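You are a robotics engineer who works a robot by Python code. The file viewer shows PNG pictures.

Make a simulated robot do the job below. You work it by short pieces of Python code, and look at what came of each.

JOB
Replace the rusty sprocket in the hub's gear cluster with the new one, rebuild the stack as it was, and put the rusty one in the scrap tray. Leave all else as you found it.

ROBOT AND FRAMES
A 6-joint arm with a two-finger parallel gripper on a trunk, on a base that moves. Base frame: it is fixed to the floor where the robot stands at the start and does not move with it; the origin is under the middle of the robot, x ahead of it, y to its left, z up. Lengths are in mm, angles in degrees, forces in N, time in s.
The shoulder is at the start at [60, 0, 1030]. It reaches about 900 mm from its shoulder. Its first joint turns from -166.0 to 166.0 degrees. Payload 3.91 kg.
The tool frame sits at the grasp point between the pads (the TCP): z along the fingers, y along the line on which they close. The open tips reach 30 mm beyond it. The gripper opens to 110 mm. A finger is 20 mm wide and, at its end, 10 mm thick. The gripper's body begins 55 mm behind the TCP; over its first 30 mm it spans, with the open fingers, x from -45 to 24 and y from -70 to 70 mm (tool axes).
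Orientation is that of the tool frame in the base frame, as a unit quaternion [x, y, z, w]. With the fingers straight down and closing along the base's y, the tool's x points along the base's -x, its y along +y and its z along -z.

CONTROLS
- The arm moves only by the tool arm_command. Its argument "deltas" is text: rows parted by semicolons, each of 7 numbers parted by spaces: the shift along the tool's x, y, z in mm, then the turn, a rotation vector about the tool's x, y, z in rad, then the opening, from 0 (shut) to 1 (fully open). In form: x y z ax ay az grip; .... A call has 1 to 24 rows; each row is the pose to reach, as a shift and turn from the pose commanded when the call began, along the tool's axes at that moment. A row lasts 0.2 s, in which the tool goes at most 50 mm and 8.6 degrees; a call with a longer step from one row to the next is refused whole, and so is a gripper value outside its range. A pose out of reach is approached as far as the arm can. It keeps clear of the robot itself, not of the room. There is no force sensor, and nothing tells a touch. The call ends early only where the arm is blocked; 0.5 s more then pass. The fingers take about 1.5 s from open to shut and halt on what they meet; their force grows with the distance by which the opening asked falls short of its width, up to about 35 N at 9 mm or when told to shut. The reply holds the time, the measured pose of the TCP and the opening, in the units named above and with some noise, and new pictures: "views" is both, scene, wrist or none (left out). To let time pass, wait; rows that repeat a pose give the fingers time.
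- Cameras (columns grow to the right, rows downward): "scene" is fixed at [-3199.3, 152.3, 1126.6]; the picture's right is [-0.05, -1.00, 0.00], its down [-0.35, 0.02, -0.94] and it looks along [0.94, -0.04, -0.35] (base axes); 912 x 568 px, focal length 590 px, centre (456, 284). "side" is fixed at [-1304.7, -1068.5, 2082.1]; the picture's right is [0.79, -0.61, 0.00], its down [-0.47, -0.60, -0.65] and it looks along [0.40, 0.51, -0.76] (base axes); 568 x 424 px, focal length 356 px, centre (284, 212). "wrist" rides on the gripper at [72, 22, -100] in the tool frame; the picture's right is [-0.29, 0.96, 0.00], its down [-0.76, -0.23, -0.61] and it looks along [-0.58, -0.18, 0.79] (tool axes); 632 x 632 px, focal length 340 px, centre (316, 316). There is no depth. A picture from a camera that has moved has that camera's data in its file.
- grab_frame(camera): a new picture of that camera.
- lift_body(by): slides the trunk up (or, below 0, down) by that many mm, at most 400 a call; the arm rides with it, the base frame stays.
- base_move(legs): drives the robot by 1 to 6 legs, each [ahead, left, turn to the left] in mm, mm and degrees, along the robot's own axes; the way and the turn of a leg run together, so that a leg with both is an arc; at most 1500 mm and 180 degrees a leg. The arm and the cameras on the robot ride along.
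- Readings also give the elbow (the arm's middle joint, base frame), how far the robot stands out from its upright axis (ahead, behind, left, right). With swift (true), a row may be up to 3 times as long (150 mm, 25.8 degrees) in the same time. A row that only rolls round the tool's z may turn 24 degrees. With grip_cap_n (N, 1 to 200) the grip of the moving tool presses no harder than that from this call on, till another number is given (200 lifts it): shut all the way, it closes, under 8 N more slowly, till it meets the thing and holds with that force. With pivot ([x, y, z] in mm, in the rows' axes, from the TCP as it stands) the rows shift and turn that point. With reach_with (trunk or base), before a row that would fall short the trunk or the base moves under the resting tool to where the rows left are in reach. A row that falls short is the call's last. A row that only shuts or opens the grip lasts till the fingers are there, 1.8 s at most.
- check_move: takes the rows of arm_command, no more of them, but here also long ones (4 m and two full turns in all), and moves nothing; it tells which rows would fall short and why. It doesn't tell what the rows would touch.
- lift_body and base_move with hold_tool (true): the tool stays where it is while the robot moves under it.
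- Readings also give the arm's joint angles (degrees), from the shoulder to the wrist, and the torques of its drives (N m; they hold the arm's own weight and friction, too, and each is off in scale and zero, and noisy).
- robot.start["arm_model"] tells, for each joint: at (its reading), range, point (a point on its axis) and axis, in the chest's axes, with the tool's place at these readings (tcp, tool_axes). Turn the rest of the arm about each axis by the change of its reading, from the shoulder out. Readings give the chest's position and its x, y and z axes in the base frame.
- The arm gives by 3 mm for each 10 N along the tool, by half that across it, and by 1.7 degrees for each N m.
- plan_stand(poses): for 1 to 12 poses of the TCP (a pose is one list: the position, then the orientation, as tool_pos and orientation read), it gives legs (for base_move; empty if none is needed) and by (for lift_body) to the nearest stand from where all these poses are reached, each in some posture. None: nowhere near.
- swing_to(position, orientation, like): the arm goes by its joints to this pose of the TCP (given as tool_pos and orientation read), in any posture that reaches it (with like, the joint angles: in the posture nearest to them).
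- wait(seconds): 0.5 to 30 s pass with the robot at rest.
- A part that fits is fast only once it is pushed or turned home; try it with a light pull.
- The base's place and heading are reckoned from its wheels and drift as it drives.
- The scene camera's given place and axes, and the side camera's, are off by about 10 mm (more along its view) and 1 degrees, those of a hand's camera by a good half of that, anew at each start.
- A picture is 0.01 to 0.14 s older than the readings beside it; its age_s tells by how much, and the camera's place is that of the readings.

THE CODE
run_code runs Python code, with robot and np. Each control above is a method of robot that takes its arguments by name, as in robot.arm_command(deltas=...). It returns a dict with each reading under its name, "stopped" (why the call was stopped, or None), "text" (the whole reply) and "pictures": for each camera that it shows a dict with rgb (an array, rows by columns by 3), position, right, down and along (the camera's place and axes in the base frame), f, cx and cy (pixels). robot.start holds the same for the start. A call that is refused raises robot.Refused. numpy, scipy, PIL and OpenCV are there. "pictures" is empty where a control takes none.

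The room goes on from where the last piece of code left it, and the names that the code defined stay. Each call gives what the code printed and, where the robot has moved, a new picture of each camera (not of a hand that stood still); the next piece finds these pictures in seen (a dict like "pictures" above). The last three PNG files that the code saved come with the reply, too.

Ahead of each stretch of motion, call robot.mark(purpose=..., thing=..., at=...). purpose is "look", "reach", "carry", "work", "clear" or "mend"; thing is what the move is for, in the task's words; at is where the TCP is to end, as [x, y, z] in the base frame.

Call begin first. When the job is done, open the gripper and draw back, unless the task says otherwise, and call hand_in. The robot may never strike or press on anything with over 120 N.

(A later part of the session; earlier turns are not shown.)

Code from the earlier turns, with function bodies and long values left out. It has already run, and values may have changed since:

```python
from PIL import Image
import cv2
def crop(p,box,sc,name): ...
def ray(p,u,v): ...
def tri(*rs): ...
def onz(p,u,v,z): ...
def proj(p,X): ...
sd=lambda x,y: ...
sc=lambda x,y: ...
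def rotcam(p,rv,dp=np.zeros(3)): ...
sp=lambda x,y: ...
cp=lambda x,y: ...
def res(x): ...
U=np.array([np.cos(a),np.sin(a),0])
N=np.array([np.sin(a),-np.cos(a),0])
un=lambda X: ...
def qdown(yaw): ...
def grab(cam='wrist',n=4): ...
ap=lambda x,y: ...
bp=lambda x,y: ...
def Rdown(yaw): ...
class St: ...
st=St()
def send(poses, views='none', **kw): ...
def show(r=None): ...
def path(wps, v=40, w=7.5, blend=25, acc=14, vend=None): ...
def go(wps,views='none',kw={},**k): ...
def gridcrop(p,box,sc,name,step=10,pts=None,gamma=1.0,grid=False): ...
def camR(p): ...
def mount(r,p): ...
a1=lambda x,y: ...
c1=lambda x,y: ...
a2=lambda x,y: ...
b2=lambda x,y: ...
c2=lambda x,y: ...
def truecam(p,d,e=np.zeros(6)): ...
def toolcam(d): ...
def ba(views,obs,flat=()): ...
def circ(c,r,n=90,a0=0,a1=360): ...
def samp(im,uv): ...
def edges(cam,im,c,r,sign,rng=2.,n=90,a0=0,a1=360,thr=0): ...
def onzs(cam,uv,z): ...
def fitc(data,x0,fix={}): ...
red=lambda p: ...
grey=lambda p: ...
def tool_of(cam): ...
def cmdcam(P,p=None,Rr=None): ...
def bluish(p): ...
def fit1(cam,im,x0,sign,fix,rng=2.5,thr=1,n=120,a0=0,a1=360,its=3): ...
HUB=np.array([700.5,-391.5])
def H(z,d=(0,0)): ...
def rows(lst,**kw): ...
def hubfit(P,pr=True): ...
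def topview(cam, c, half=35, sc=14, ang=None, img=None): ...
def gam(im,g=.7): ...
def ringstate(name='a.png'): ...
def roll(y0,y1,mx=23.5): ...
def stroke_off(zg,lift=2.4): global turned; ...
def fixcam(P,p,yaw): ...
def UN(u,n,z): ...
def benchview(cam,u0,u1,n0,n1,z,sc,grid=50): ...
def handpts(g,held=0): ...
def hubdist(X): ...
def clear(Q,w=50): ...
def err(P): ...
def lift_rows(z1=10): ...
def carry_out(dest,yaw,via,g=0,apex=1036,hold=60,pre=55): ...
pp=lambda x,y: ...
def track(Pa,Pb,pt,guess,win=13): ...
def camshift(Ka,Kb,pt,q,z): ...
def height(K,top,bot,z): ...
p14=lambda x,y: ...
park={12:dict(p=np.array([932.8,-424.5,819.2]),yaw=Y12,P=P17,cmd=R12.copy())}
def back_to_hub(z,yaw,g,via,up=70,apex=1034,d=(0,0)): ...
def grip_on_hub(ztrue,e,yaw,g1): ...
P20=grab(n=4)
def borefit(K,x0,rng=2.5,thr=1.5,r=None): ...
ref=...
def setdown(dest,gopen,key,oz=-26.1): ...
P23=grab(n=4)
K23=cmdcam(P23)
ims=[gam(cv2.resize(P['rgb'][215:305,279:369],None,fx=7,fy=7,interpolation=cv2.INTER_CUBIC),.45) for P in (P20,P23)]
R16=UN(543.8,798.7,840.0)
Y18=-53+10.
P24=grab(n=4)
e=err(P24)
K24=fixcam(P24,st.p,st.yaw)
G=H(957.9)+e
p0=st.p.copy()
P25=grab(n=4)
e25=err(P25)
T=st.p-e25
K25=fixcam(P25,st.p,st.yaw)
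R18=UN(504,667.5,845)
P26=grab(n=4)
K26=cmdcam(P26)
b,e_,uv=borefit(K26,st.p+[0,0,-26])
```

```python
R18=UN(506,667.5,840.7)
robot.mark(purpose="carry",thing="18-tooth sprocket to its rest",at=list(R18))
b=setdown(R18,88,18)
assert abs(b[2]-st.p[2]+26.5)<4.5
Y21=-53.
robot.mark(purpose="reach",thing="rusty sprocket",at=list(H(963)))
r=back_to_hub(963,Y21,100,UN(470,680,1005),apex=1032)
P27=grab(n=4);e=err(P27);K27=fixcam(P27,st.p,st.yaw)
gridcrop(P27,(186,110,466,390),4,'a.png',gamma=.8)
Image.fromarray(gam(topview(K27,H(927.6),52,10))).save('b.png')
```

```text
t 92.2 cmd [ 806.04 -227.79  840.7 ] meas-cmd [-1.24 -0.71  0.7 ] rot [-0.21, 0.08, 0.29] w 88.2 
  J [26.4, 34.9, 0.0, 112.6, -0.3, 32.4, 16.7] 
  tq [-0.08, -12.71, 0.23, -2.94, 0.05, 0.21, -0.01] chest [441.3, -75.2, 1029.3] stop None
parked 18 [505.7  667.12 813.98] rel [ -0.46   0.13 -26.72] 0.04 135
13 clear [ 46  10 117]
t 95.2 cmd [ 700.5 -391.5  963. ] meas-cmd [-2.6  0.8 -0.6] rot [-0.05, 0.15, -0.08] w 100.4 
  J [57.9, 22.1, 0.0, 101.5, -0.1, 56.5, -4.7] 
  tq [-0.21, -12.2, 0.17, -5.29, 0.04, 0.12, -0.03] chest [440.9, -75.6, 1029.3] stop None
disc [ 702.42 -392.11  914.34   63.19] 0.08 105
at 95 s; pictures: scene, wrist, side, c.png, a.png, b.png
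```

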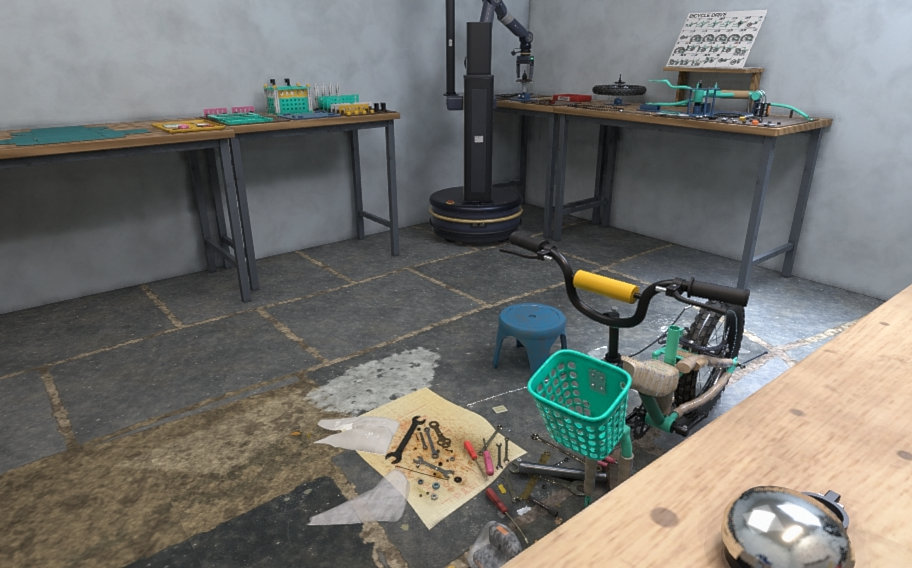

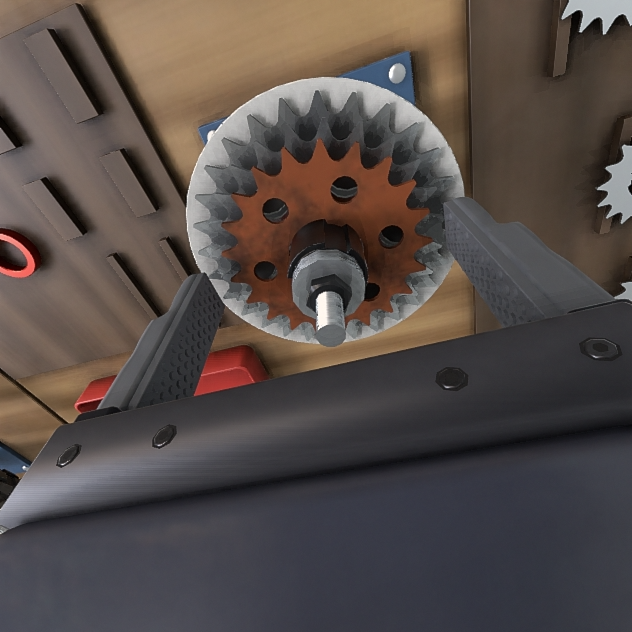

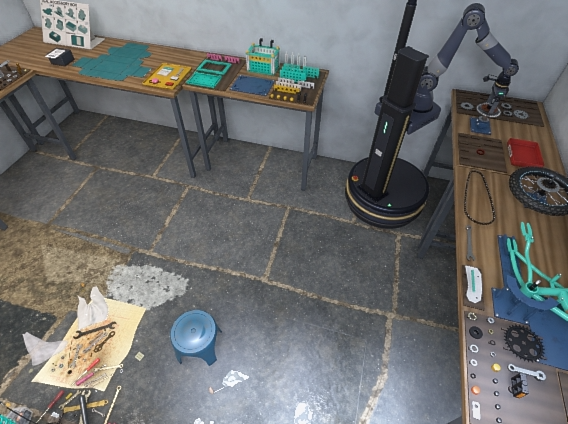

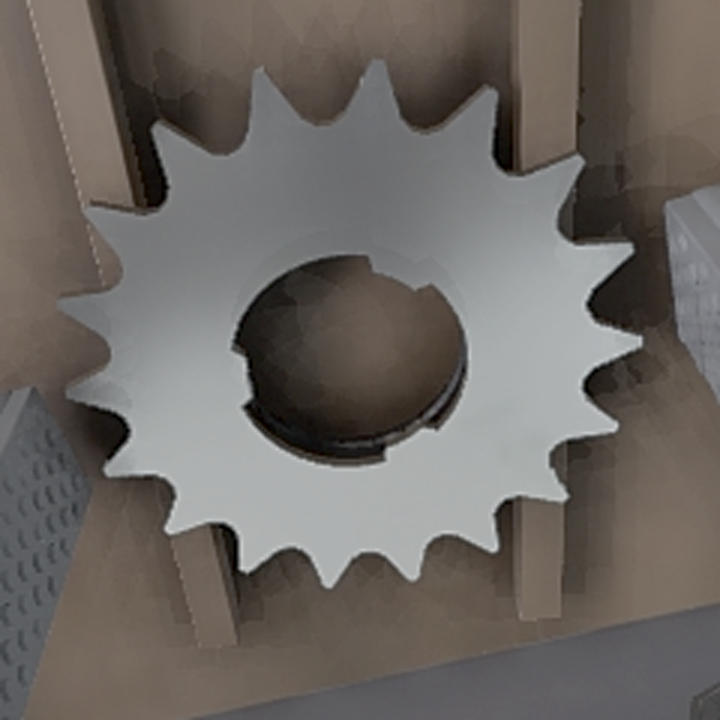

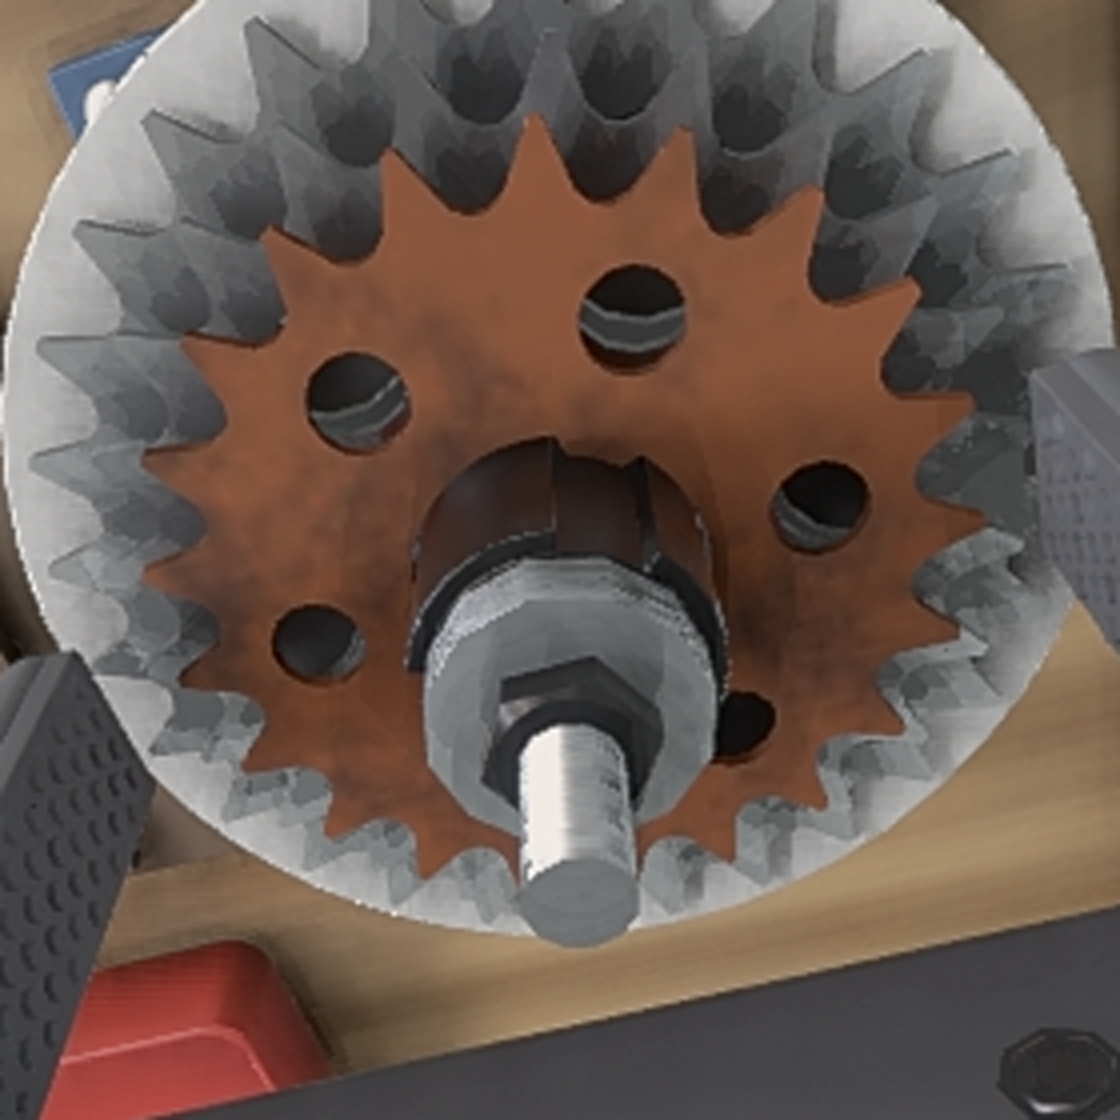

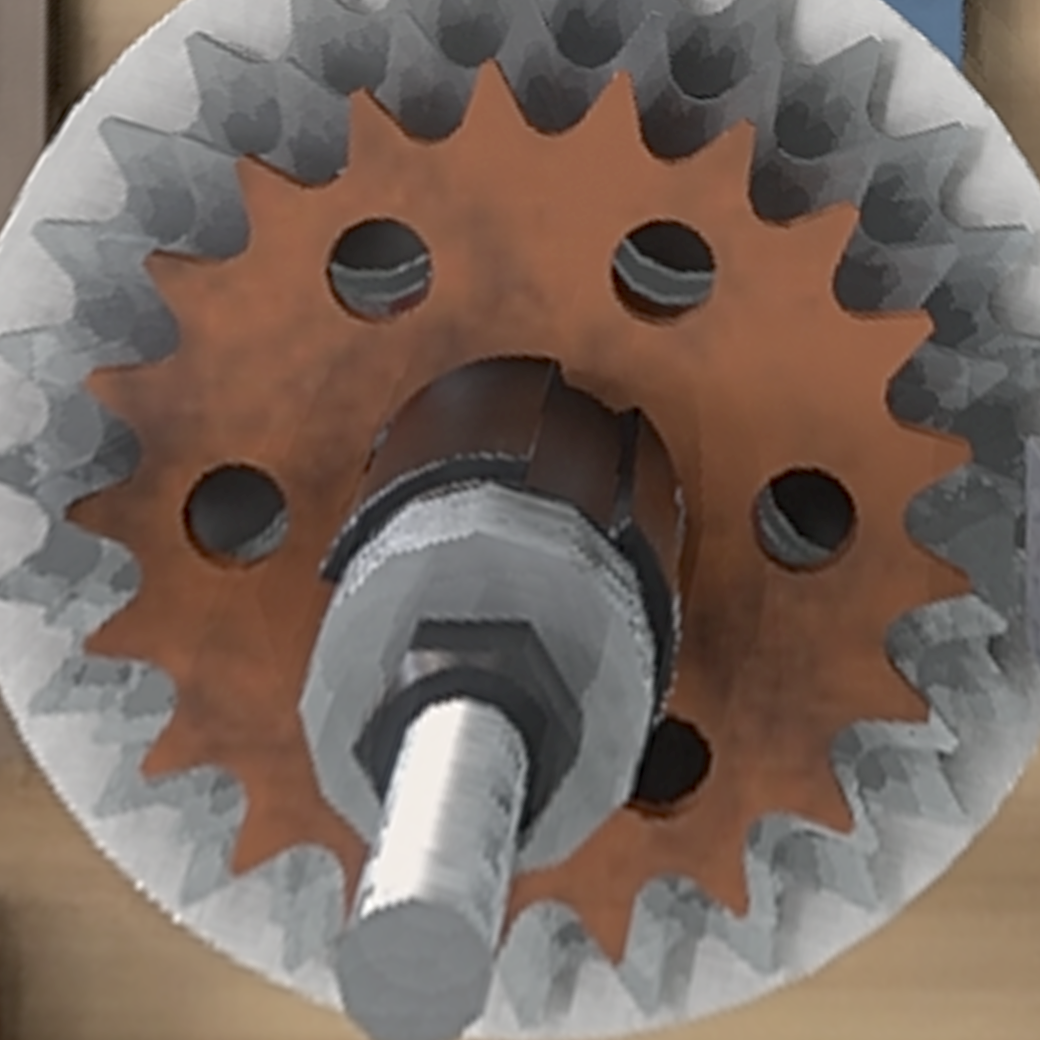

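```python
def bz(P,c,s=7,h=48): return gam(cv2.resize(P['rgb'][c[1]-h:c[1]+h,c[0]-h:c[0]+h],None,fx=s,fy=s,interpolation=cv2.INTER_CUBIC),.45)
Image.fromarray(np.vstack([np.hstack([bz(P26,(324,260)),bz(park[18]['P'],(323,260))]),np.hstack([bz(P23,(324,260)),bz(park[16]['P'],(326,264))])])).save('a.png')
Image.fromarray(np.vstack([np.hstack([bz(P20,(324,260)),bz(park[14]['P'],(323,260))]),np.hstack([bz(P20,(132,260)),bz(P24,(584,224))])])).save('b.png')
```

```text
at 95 s; pictures: a.png, b.png
```

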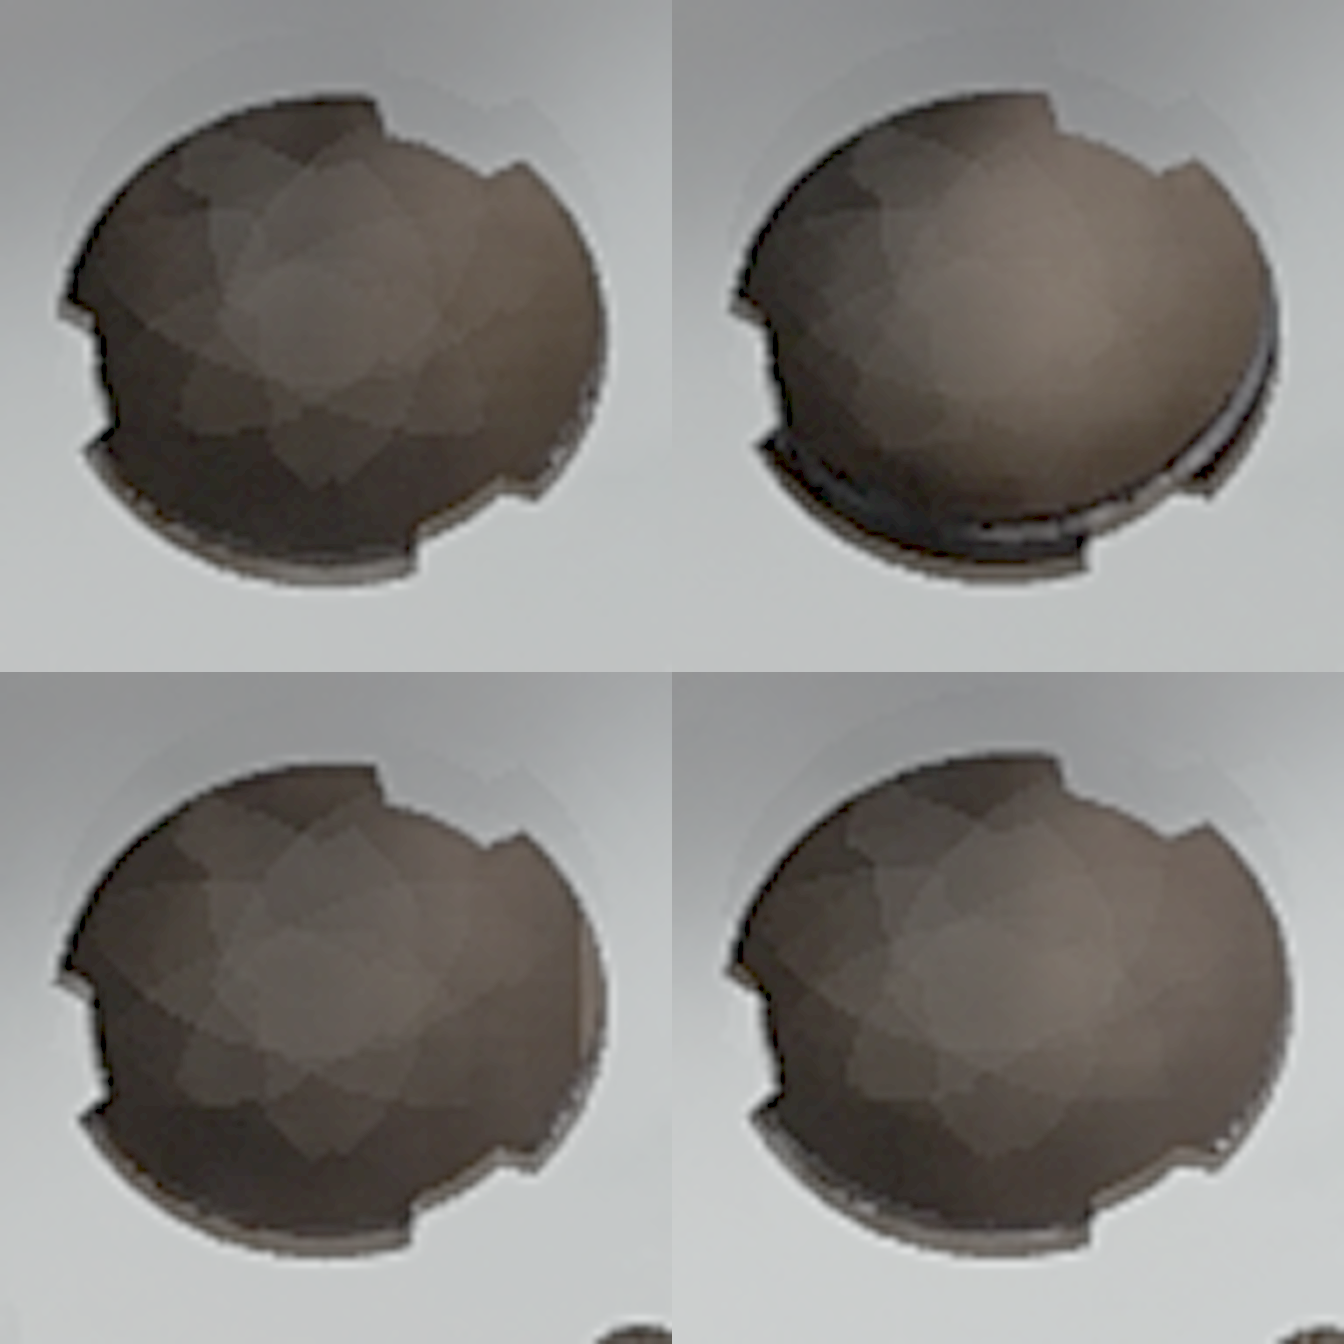

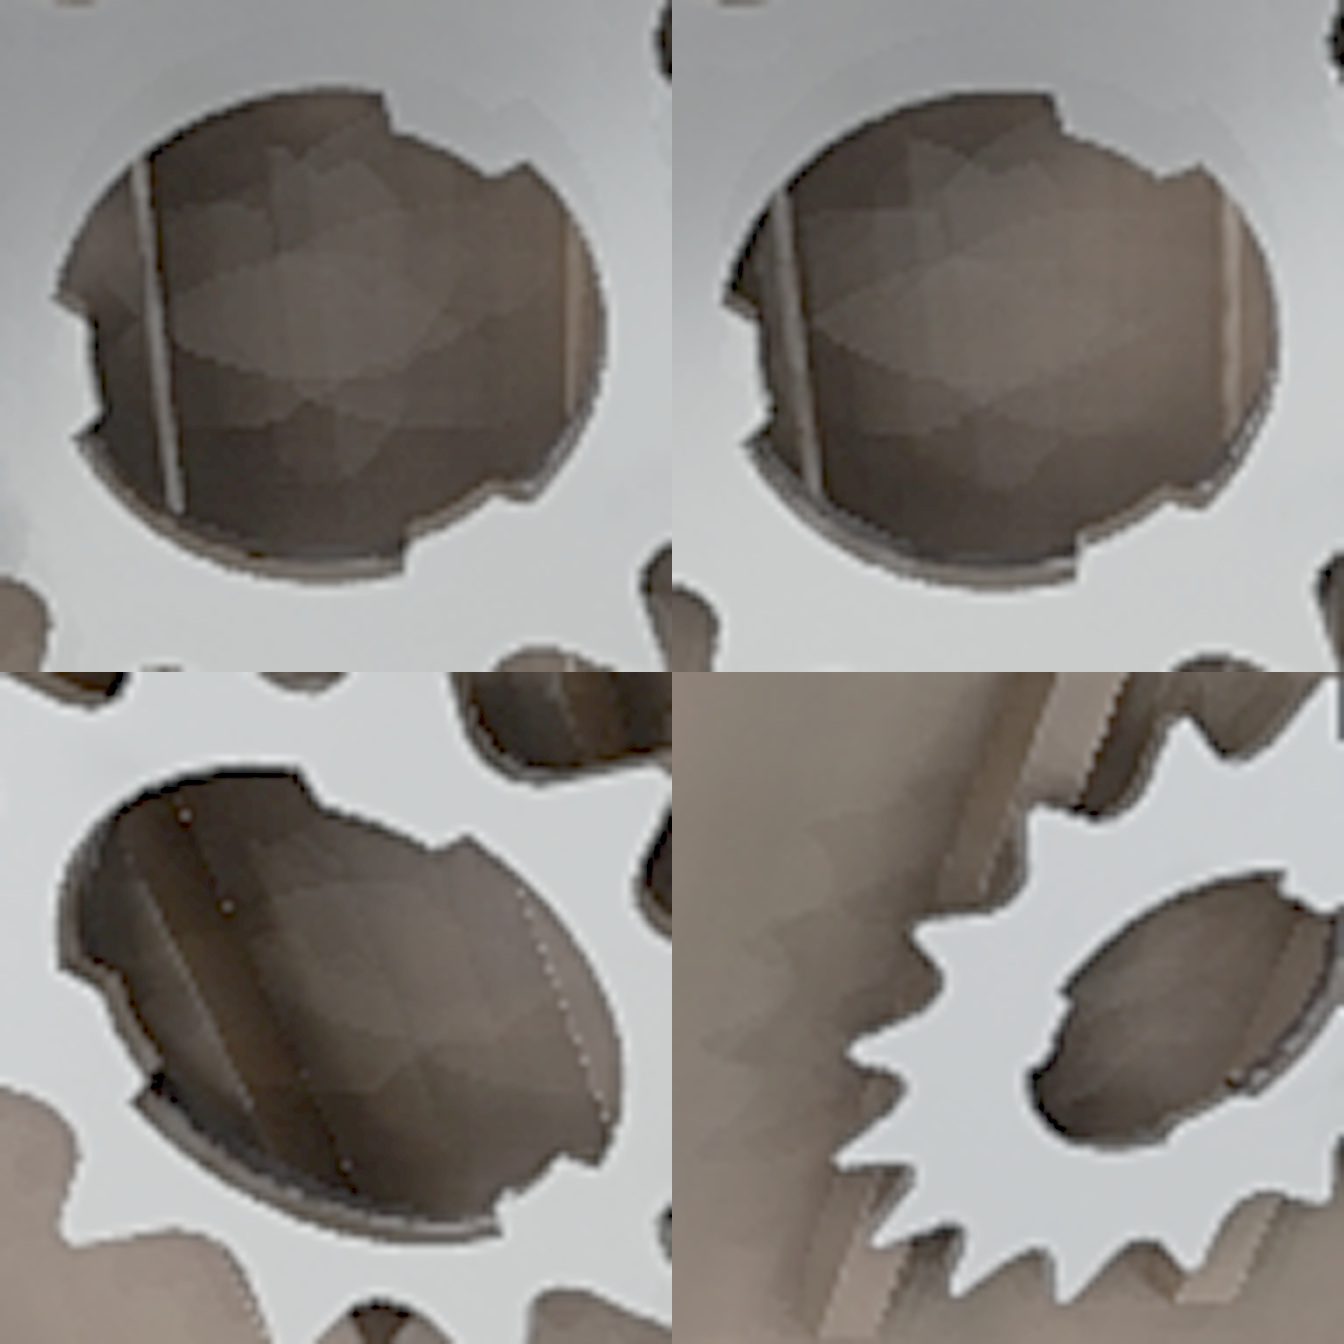

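```python
robot.mark(purpose="reach",thing="rusty sprocket",at=list(H(954.2)+e))
G=H(954.2)+e;p0=st.p.copy()
r=rows([(np.r_[G[:2],p0[2]-4],Y21,100),(G+[0,0,1.5],Y21,100),(G,Y21,100),(G,Y21,0)])
P28=grab(n=4);e28=err(P28);T21=st.p-e28;print('true tcp',T21);K28=fixcam(P28,st.p,st.yaw)
assert 87<st.r['width']<92
robot.mark(purpose="carry",thing="rusty sprocket",at=list(G+[0,0,24]))
G=st.p.copy()
r=rows([(G+[0,0,dz],Y21,0) for dz in (3,10,18,23,24)])
P29=grab(n=6);K29=cmdcam(P29)
gridcrop(P28,(196,130,456,370),4.5,'a.png',gamma=.6)
gridcrop(P29,(196,130,456,370),4.5,'b.png',gamma=.6)
```

```text
t 97.1 cmd [ 702.42 -392.11  953.24] meas-cmd [-1.02  0.41 -1.64] rot [-0.0, 0.26, -0.08] w 90.0 
  J [57.5, 23.4, 0.0, 101.9, -0.3, 54.9, -4.3] 
  tq [-0.37, -11.73, 0.28, -5.36, 0.44, 0.3, -0.09] chest [440.8, -75.7, 1029.3] stop None
disc [ 702.21 -392.23  914.56   63.19] 0.09 100
true tcp [ 700.71 -391.38  953.98]
t 98.4 cmd [ 702.42 -392.11  977.24] meas-cmd [-2.02  0.51 -1.04] rot [0.05, 0.1, -0.08] w 90.0 
  J [57.6, 20.9, 0.0, 100.2, -0.2, 59.1, -4.4] 
  tq [0.79, -11.31, 0.32, -6.13, 0.19, 0.27, -0.13] chest [440.9, -75.6, 1029.3] stop None
at 98 s; pictures: scene, wrist, side, a.png, b.png
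```

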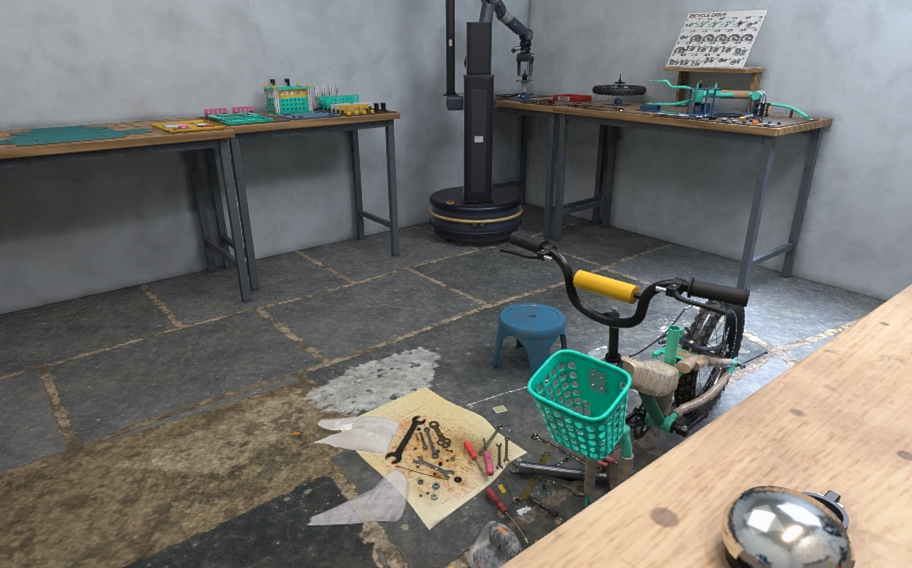

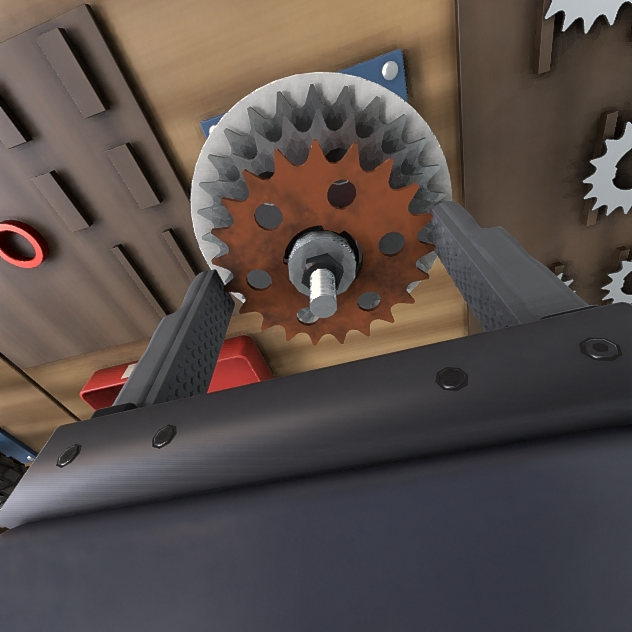

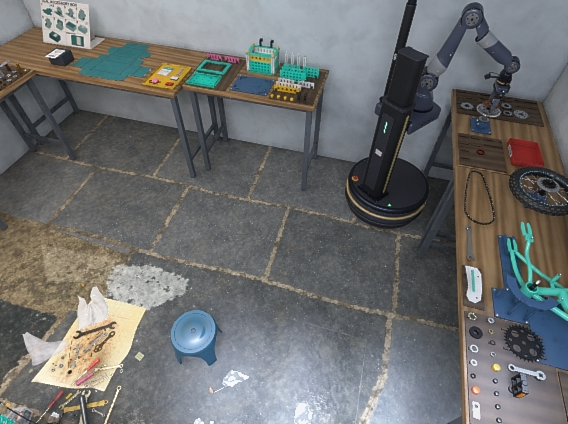

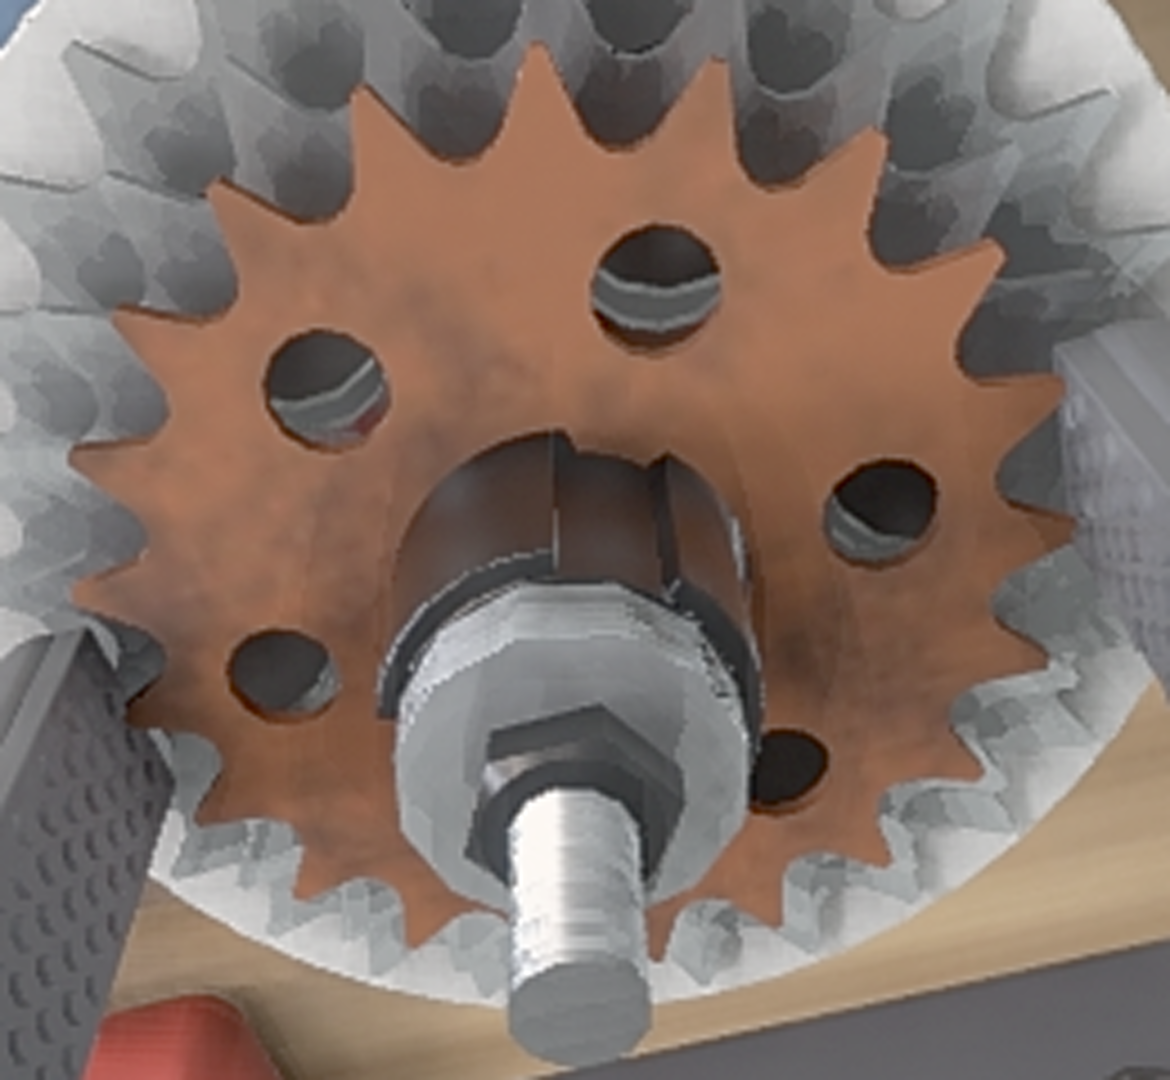

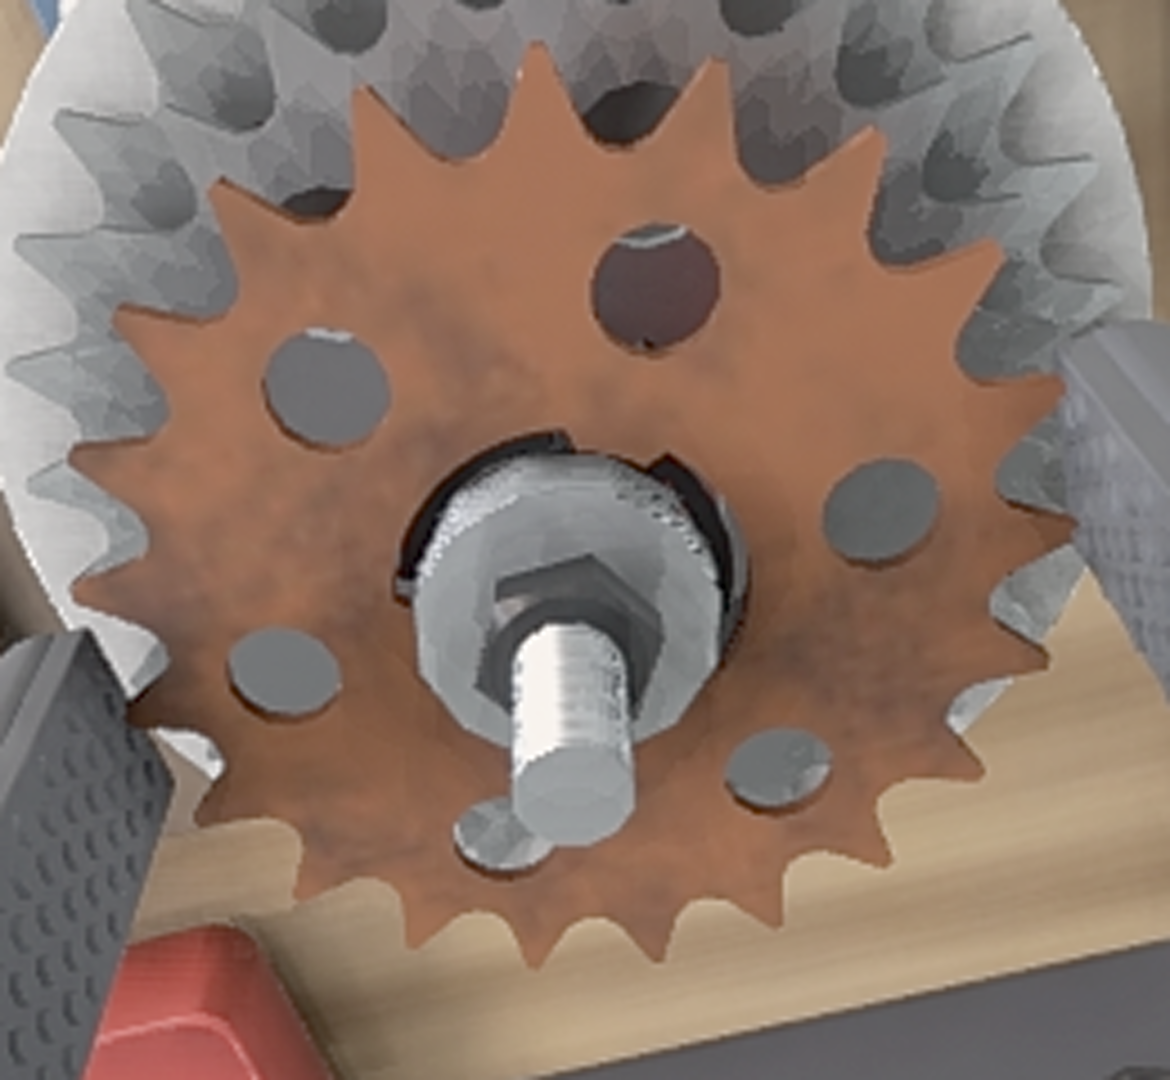

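```python
im=P29
f,uv=hubfit(P29);K29f=fixcam(P29,st.p,st.yaw)
gridcrop(P29,(250,165,410,275),7,'a.png',gamma=.5,pts=[((0,255,0),proj(K29f,circ(H(926),20.7,120))),((0,255,255),proj(K29f,circ(H(923),20.7,120))),((255,255,0),proj(K29f,circ(H(923),15.7,120)))])
gridcrop(P29,(250,165,410,275),7,'b.png',gamma=.45)
```

```text
disc [ 702.31 -392.36  914.54   63.19] 0.05 73
at 98 s; pictures: a.png, b.png
```

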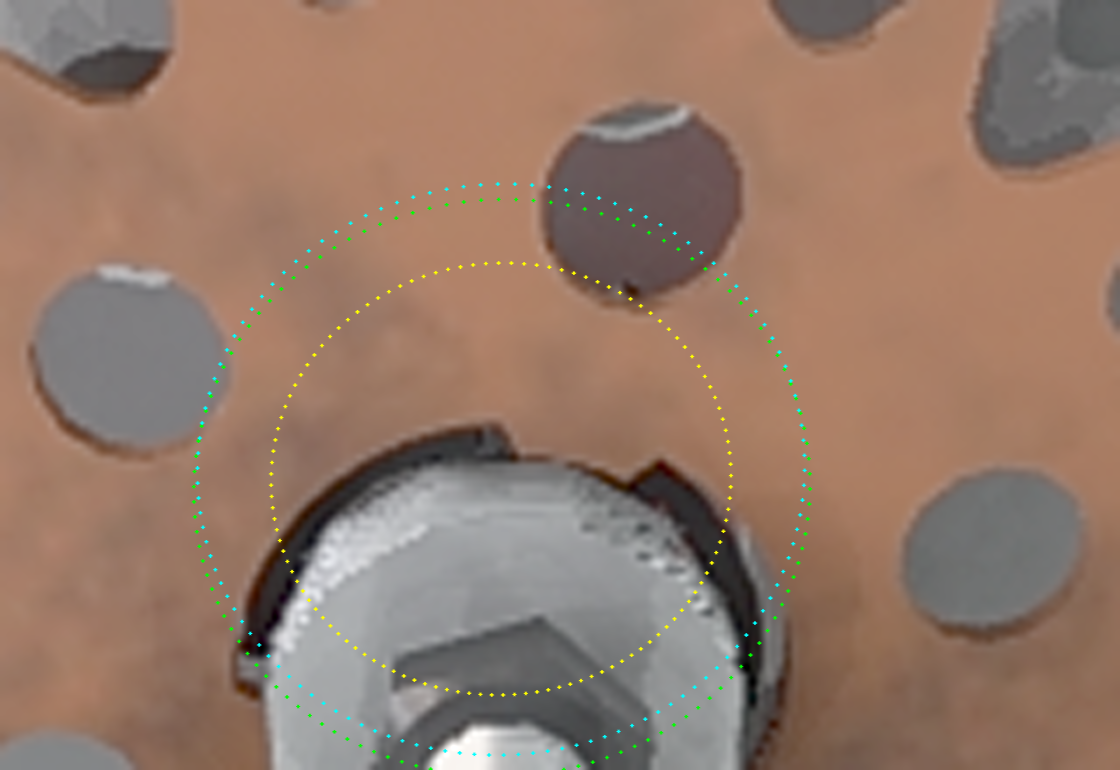

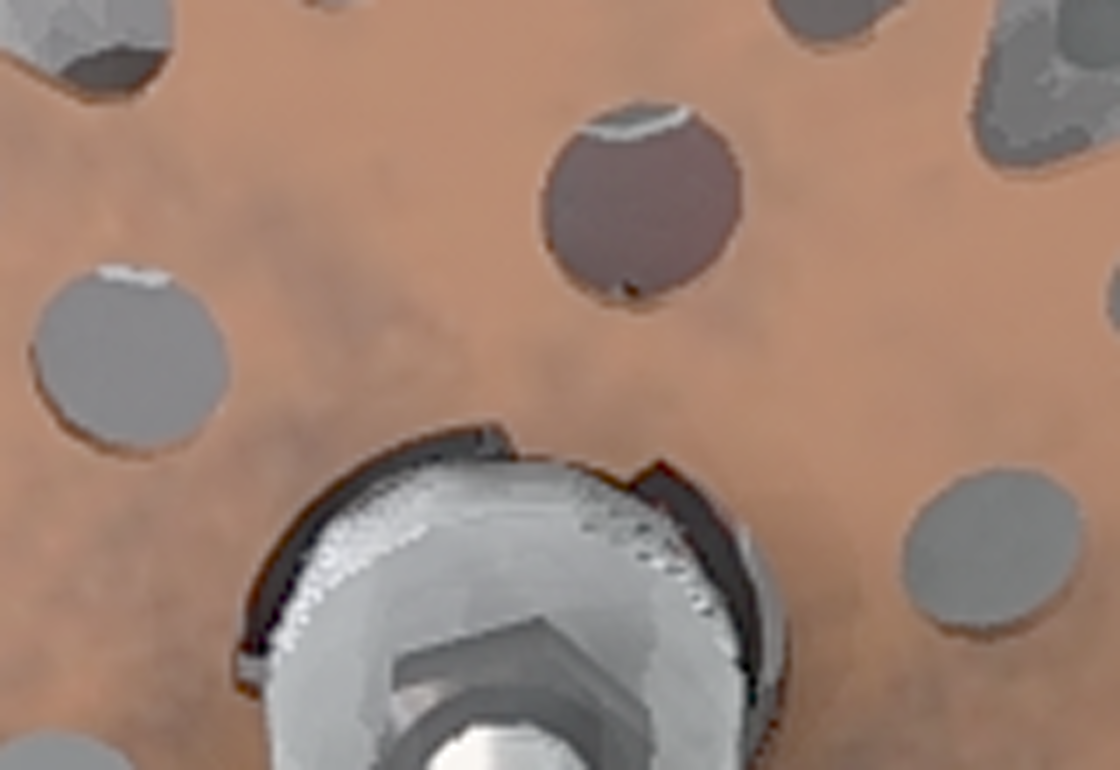

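```python
robot.mark(purpose="mend",thing="spacer clinging to the rusty sprocket",at=list(G))
r=rows([(G+[0,0,dz],Y21,0) for dz in (22,18,13,7,2,0.5)])
P30=grab(n=3);e30=err(P30);print('true tcp',st.p-e30)
def rustfit(P):
    K=cmdcam(P);out=[]
    for an in (0,60,120,180):
        c=st.p+[0,0,-26.2]+28.4*(np.cos(np.radians(an))*U-np.sin(np.radians(an))*N)
        f_,e_,uv=fit1(K,red(P),[*c,5.1],1,{2:c[2]},1.5,1,n=40);out.append(f_-np.r_[st.p,0])
    return np.array(out)
print(rustfit(P30))
gridcrop(P30,(196,130,456,370),4.5,'a.png',gamma=.6)
```

```text
t 99.8 cmd [ 702.42 -392.11  953.74] meas-cmd [-1.52  0.31 -0.14] rot [0.15, 0.31, 0.02] w 90.0 
  J [57.7, 23.4, 0.0, 101.7, -0.2, 55.1, -4.5] 
  tq [0.49, -12.48, 0.29, -5.18, 0.12, 0.15, -0.07] chest [441.0, -75.6, 1029.3] stop None
disc [ 702.26 -391.76  914.52   63.19] 0.07 98
true tcp [ 700.66 -391.85  954.52]
[[ 22.18  17.65 -26.2    4.89]
 [ -3.77  28.74 -26.2    5.09]
 [-26.36  11.93 -26.2    5.07]
 [-22.99 -16.08 -26.2    4.92]]
at 100 s; pictures: scene, wrist, side, a.png
```

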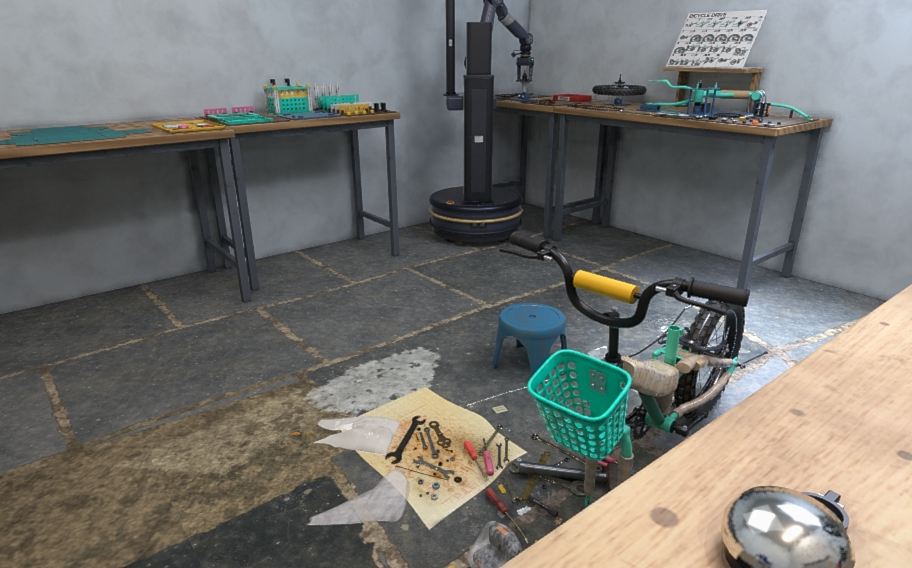

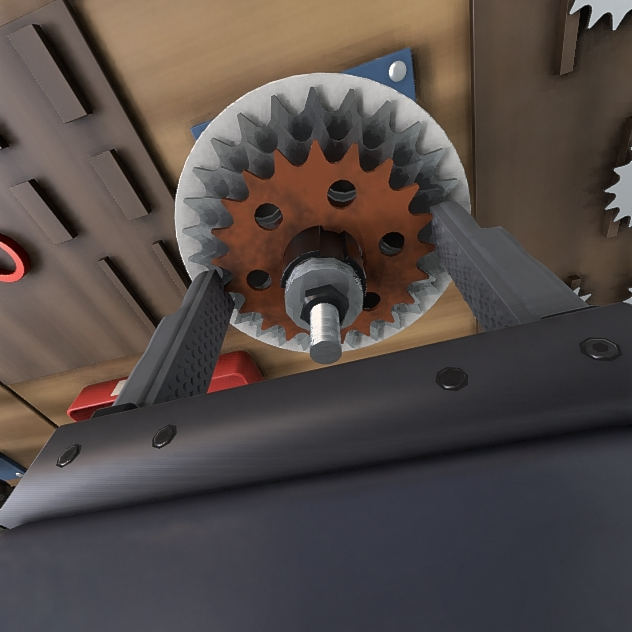

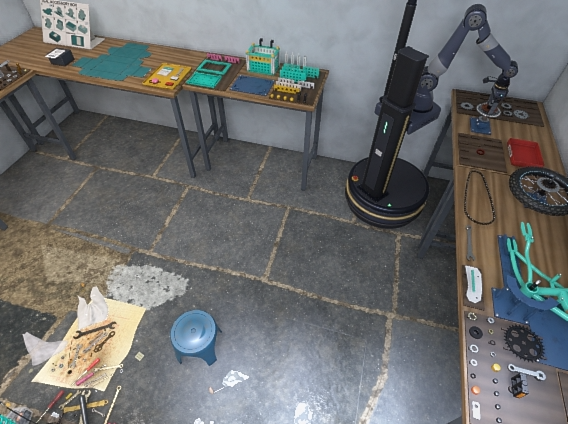

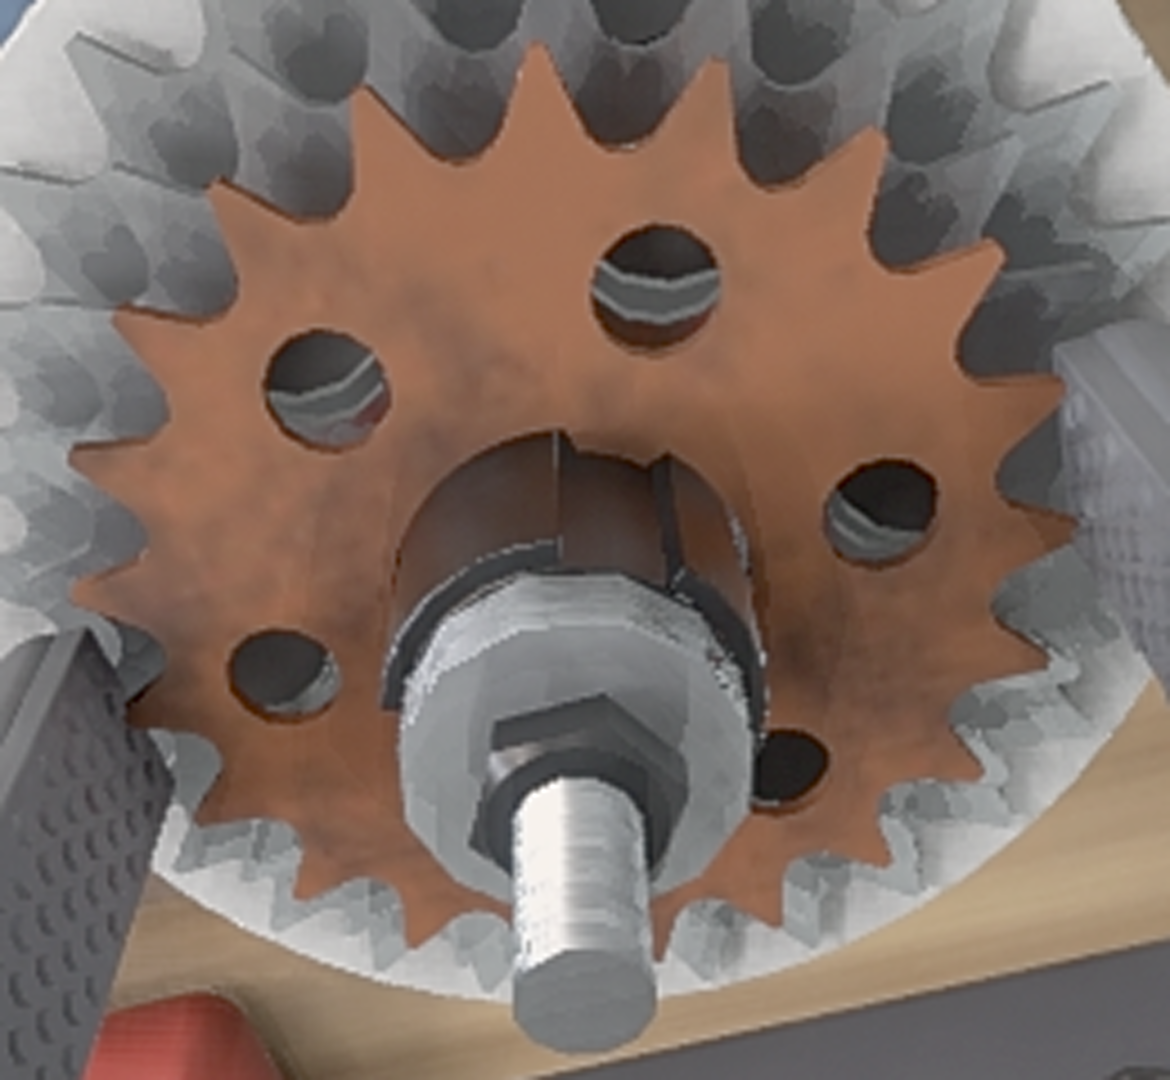

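```python
G2=st.p.copy()
r=rows([(G2,Y21,98),(G2,Y21,0)]+[(G2+[0,0,dz],Y21,0) for dz in (3,10,18,23,24)])
P31=grab(n=5);K31=fixcam(P31,st.p,st.yaw)
gridcrop(P31,(250,165,410,275),7,'a.png',gamma=.5,pts=[((0,255,0),proj(K31,circ(H(926),20.7,120))),((255,255,0),proj(K31,circ(H(923),15.7,120)))])
```

```text
t 102.5 cmd [ 702.42 -392.11  977.74] meas-cmd [-1.22 -0.49  0.76] rot [0.15, -0.2, -0.08] w 90.0 
  J [57.8, 20.8, 0.0, 100.1, 0.2, 59.2, -4.8] 
  tq [-0.08, -11.3, 0.11, -6.02, 0.08, 0.05, -0.05] chest [440.9, -75.5, 1029.3] stop None
at 102 s; pictures: scene, wrist, side, a.png
```

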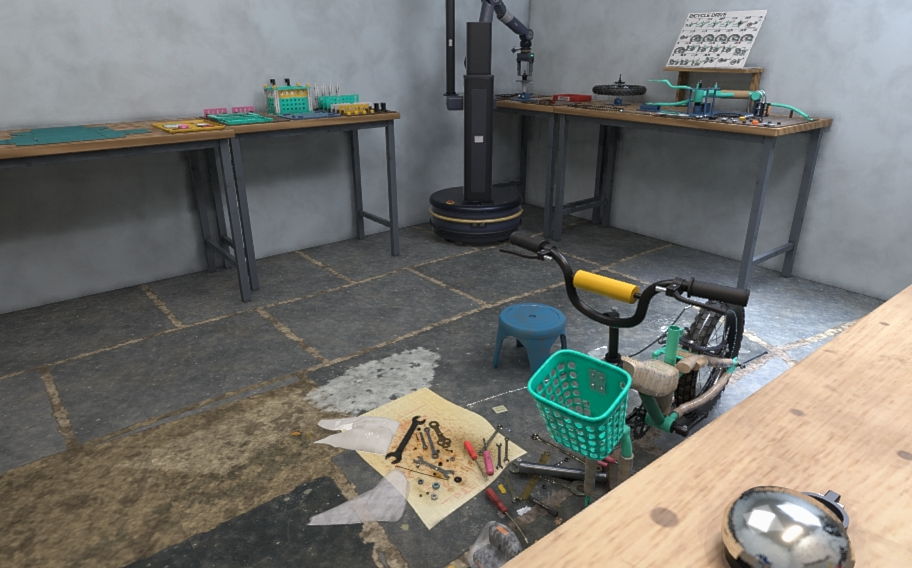

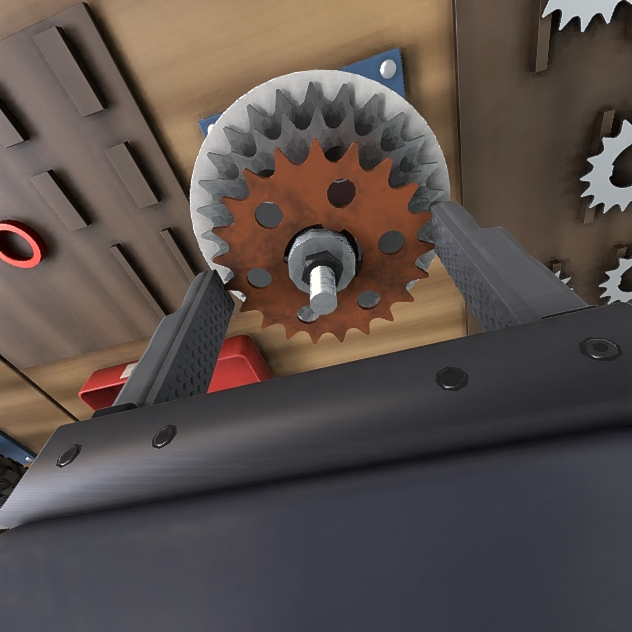

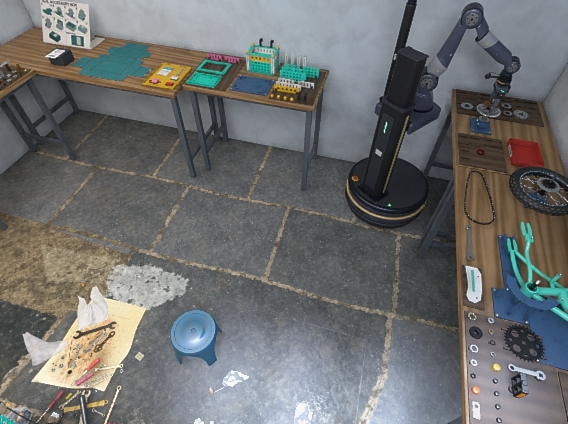

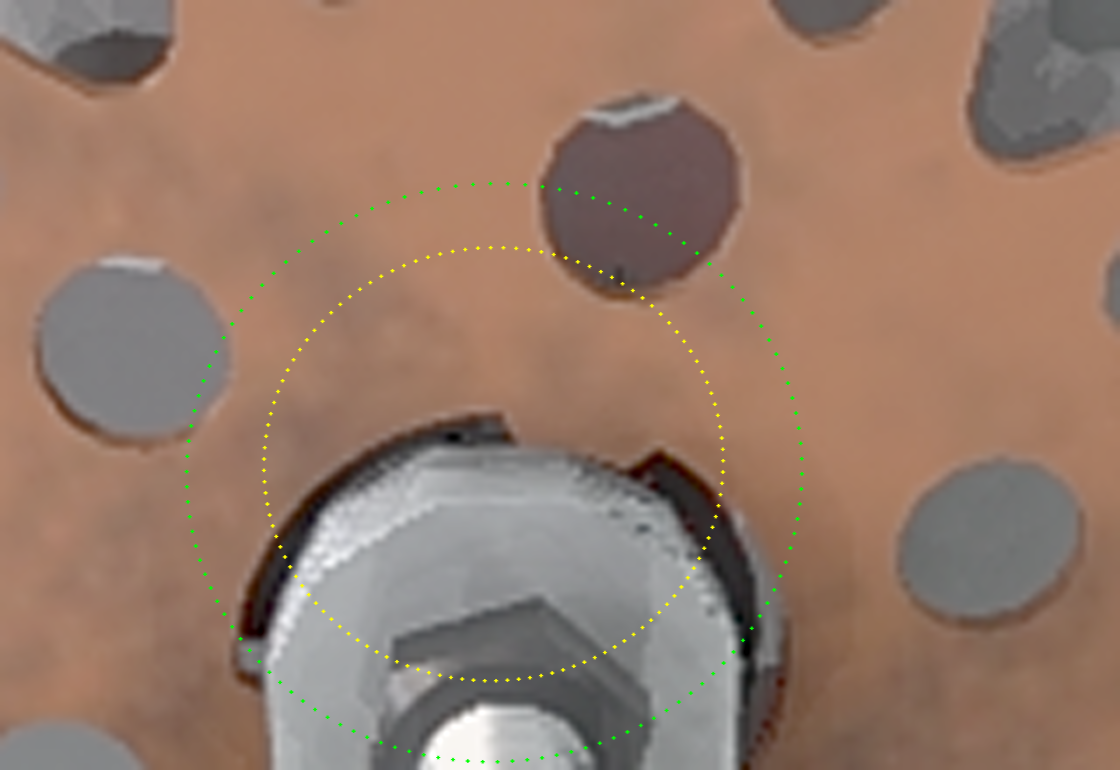

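```python
p27=lambda x,y:(186+x/4,110+y/4)
uv=np.array([p27(*t) for t in [(553,530),(500,540),(450,580),(420,630),(660,556),(700,597),(722,645)]])
print('body top',fitc([(K27,uv)],[*HUB,946,15.7],{0:HUB[0],1:HUB[1]}))
e31=err(P31);print('true',st.p-e31)
YS=Y21-30
Gs=np.r_[st.p[:2],st.p[2]-4.3]
robot.mark(purpose="mend",thing="spacer clinging to the rusty sprocket",at=list(Gs))
p=st.p.copy()
r=rows([(p,Y21-5,0),(p,Y21-15,0),(p,Y21-25,0),(p+[0,0,-1],YS,0),(p+[0,0,-3],YS,0),(Gs,YS,0),(Gs,YS,99)])
P32=grab(n=5);e32=err(P32);print('true',st.p-e32);K32=fixcam(P32,st.p,st.yaw)
gridcrop(P32,(196,130,456,370),4.5,'a.png',gamma=.5,pts=[((0,255,0),proj(K32,circ(H(926),20.7,60)))])
```

```text
body top (array([ 700.5 , -391.5 ,  946.4 ,   15.03]), np.float64(0.13726273065851835))
disc [ 701.6  -391.86  914.2    63.19] 0.06 74
true [ 701.32 -391.75  978.84]
t 104.3 cmd [ 702.42 -392.11  973.44] meas-cmd [-0.82  0.21 -0.24] rot [0.08, 0.09, 0.13] w 98.8 
  J [57.7, 21.4, 0.0, 100.4, 0.0, 58.5, 25.4] 
  tq [0.3, -11.38, 0.17, -5.24, 0.14, 0.07, -0.1] chest [440.9, -75.5, 1029.3] stop None
disc [ 701.67 -392.04  914.73   63.19] 0.06 80
true [ 701.25 -391.57  974.01]
at 104 s; pictures: scene, wrist, side, a.png
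```

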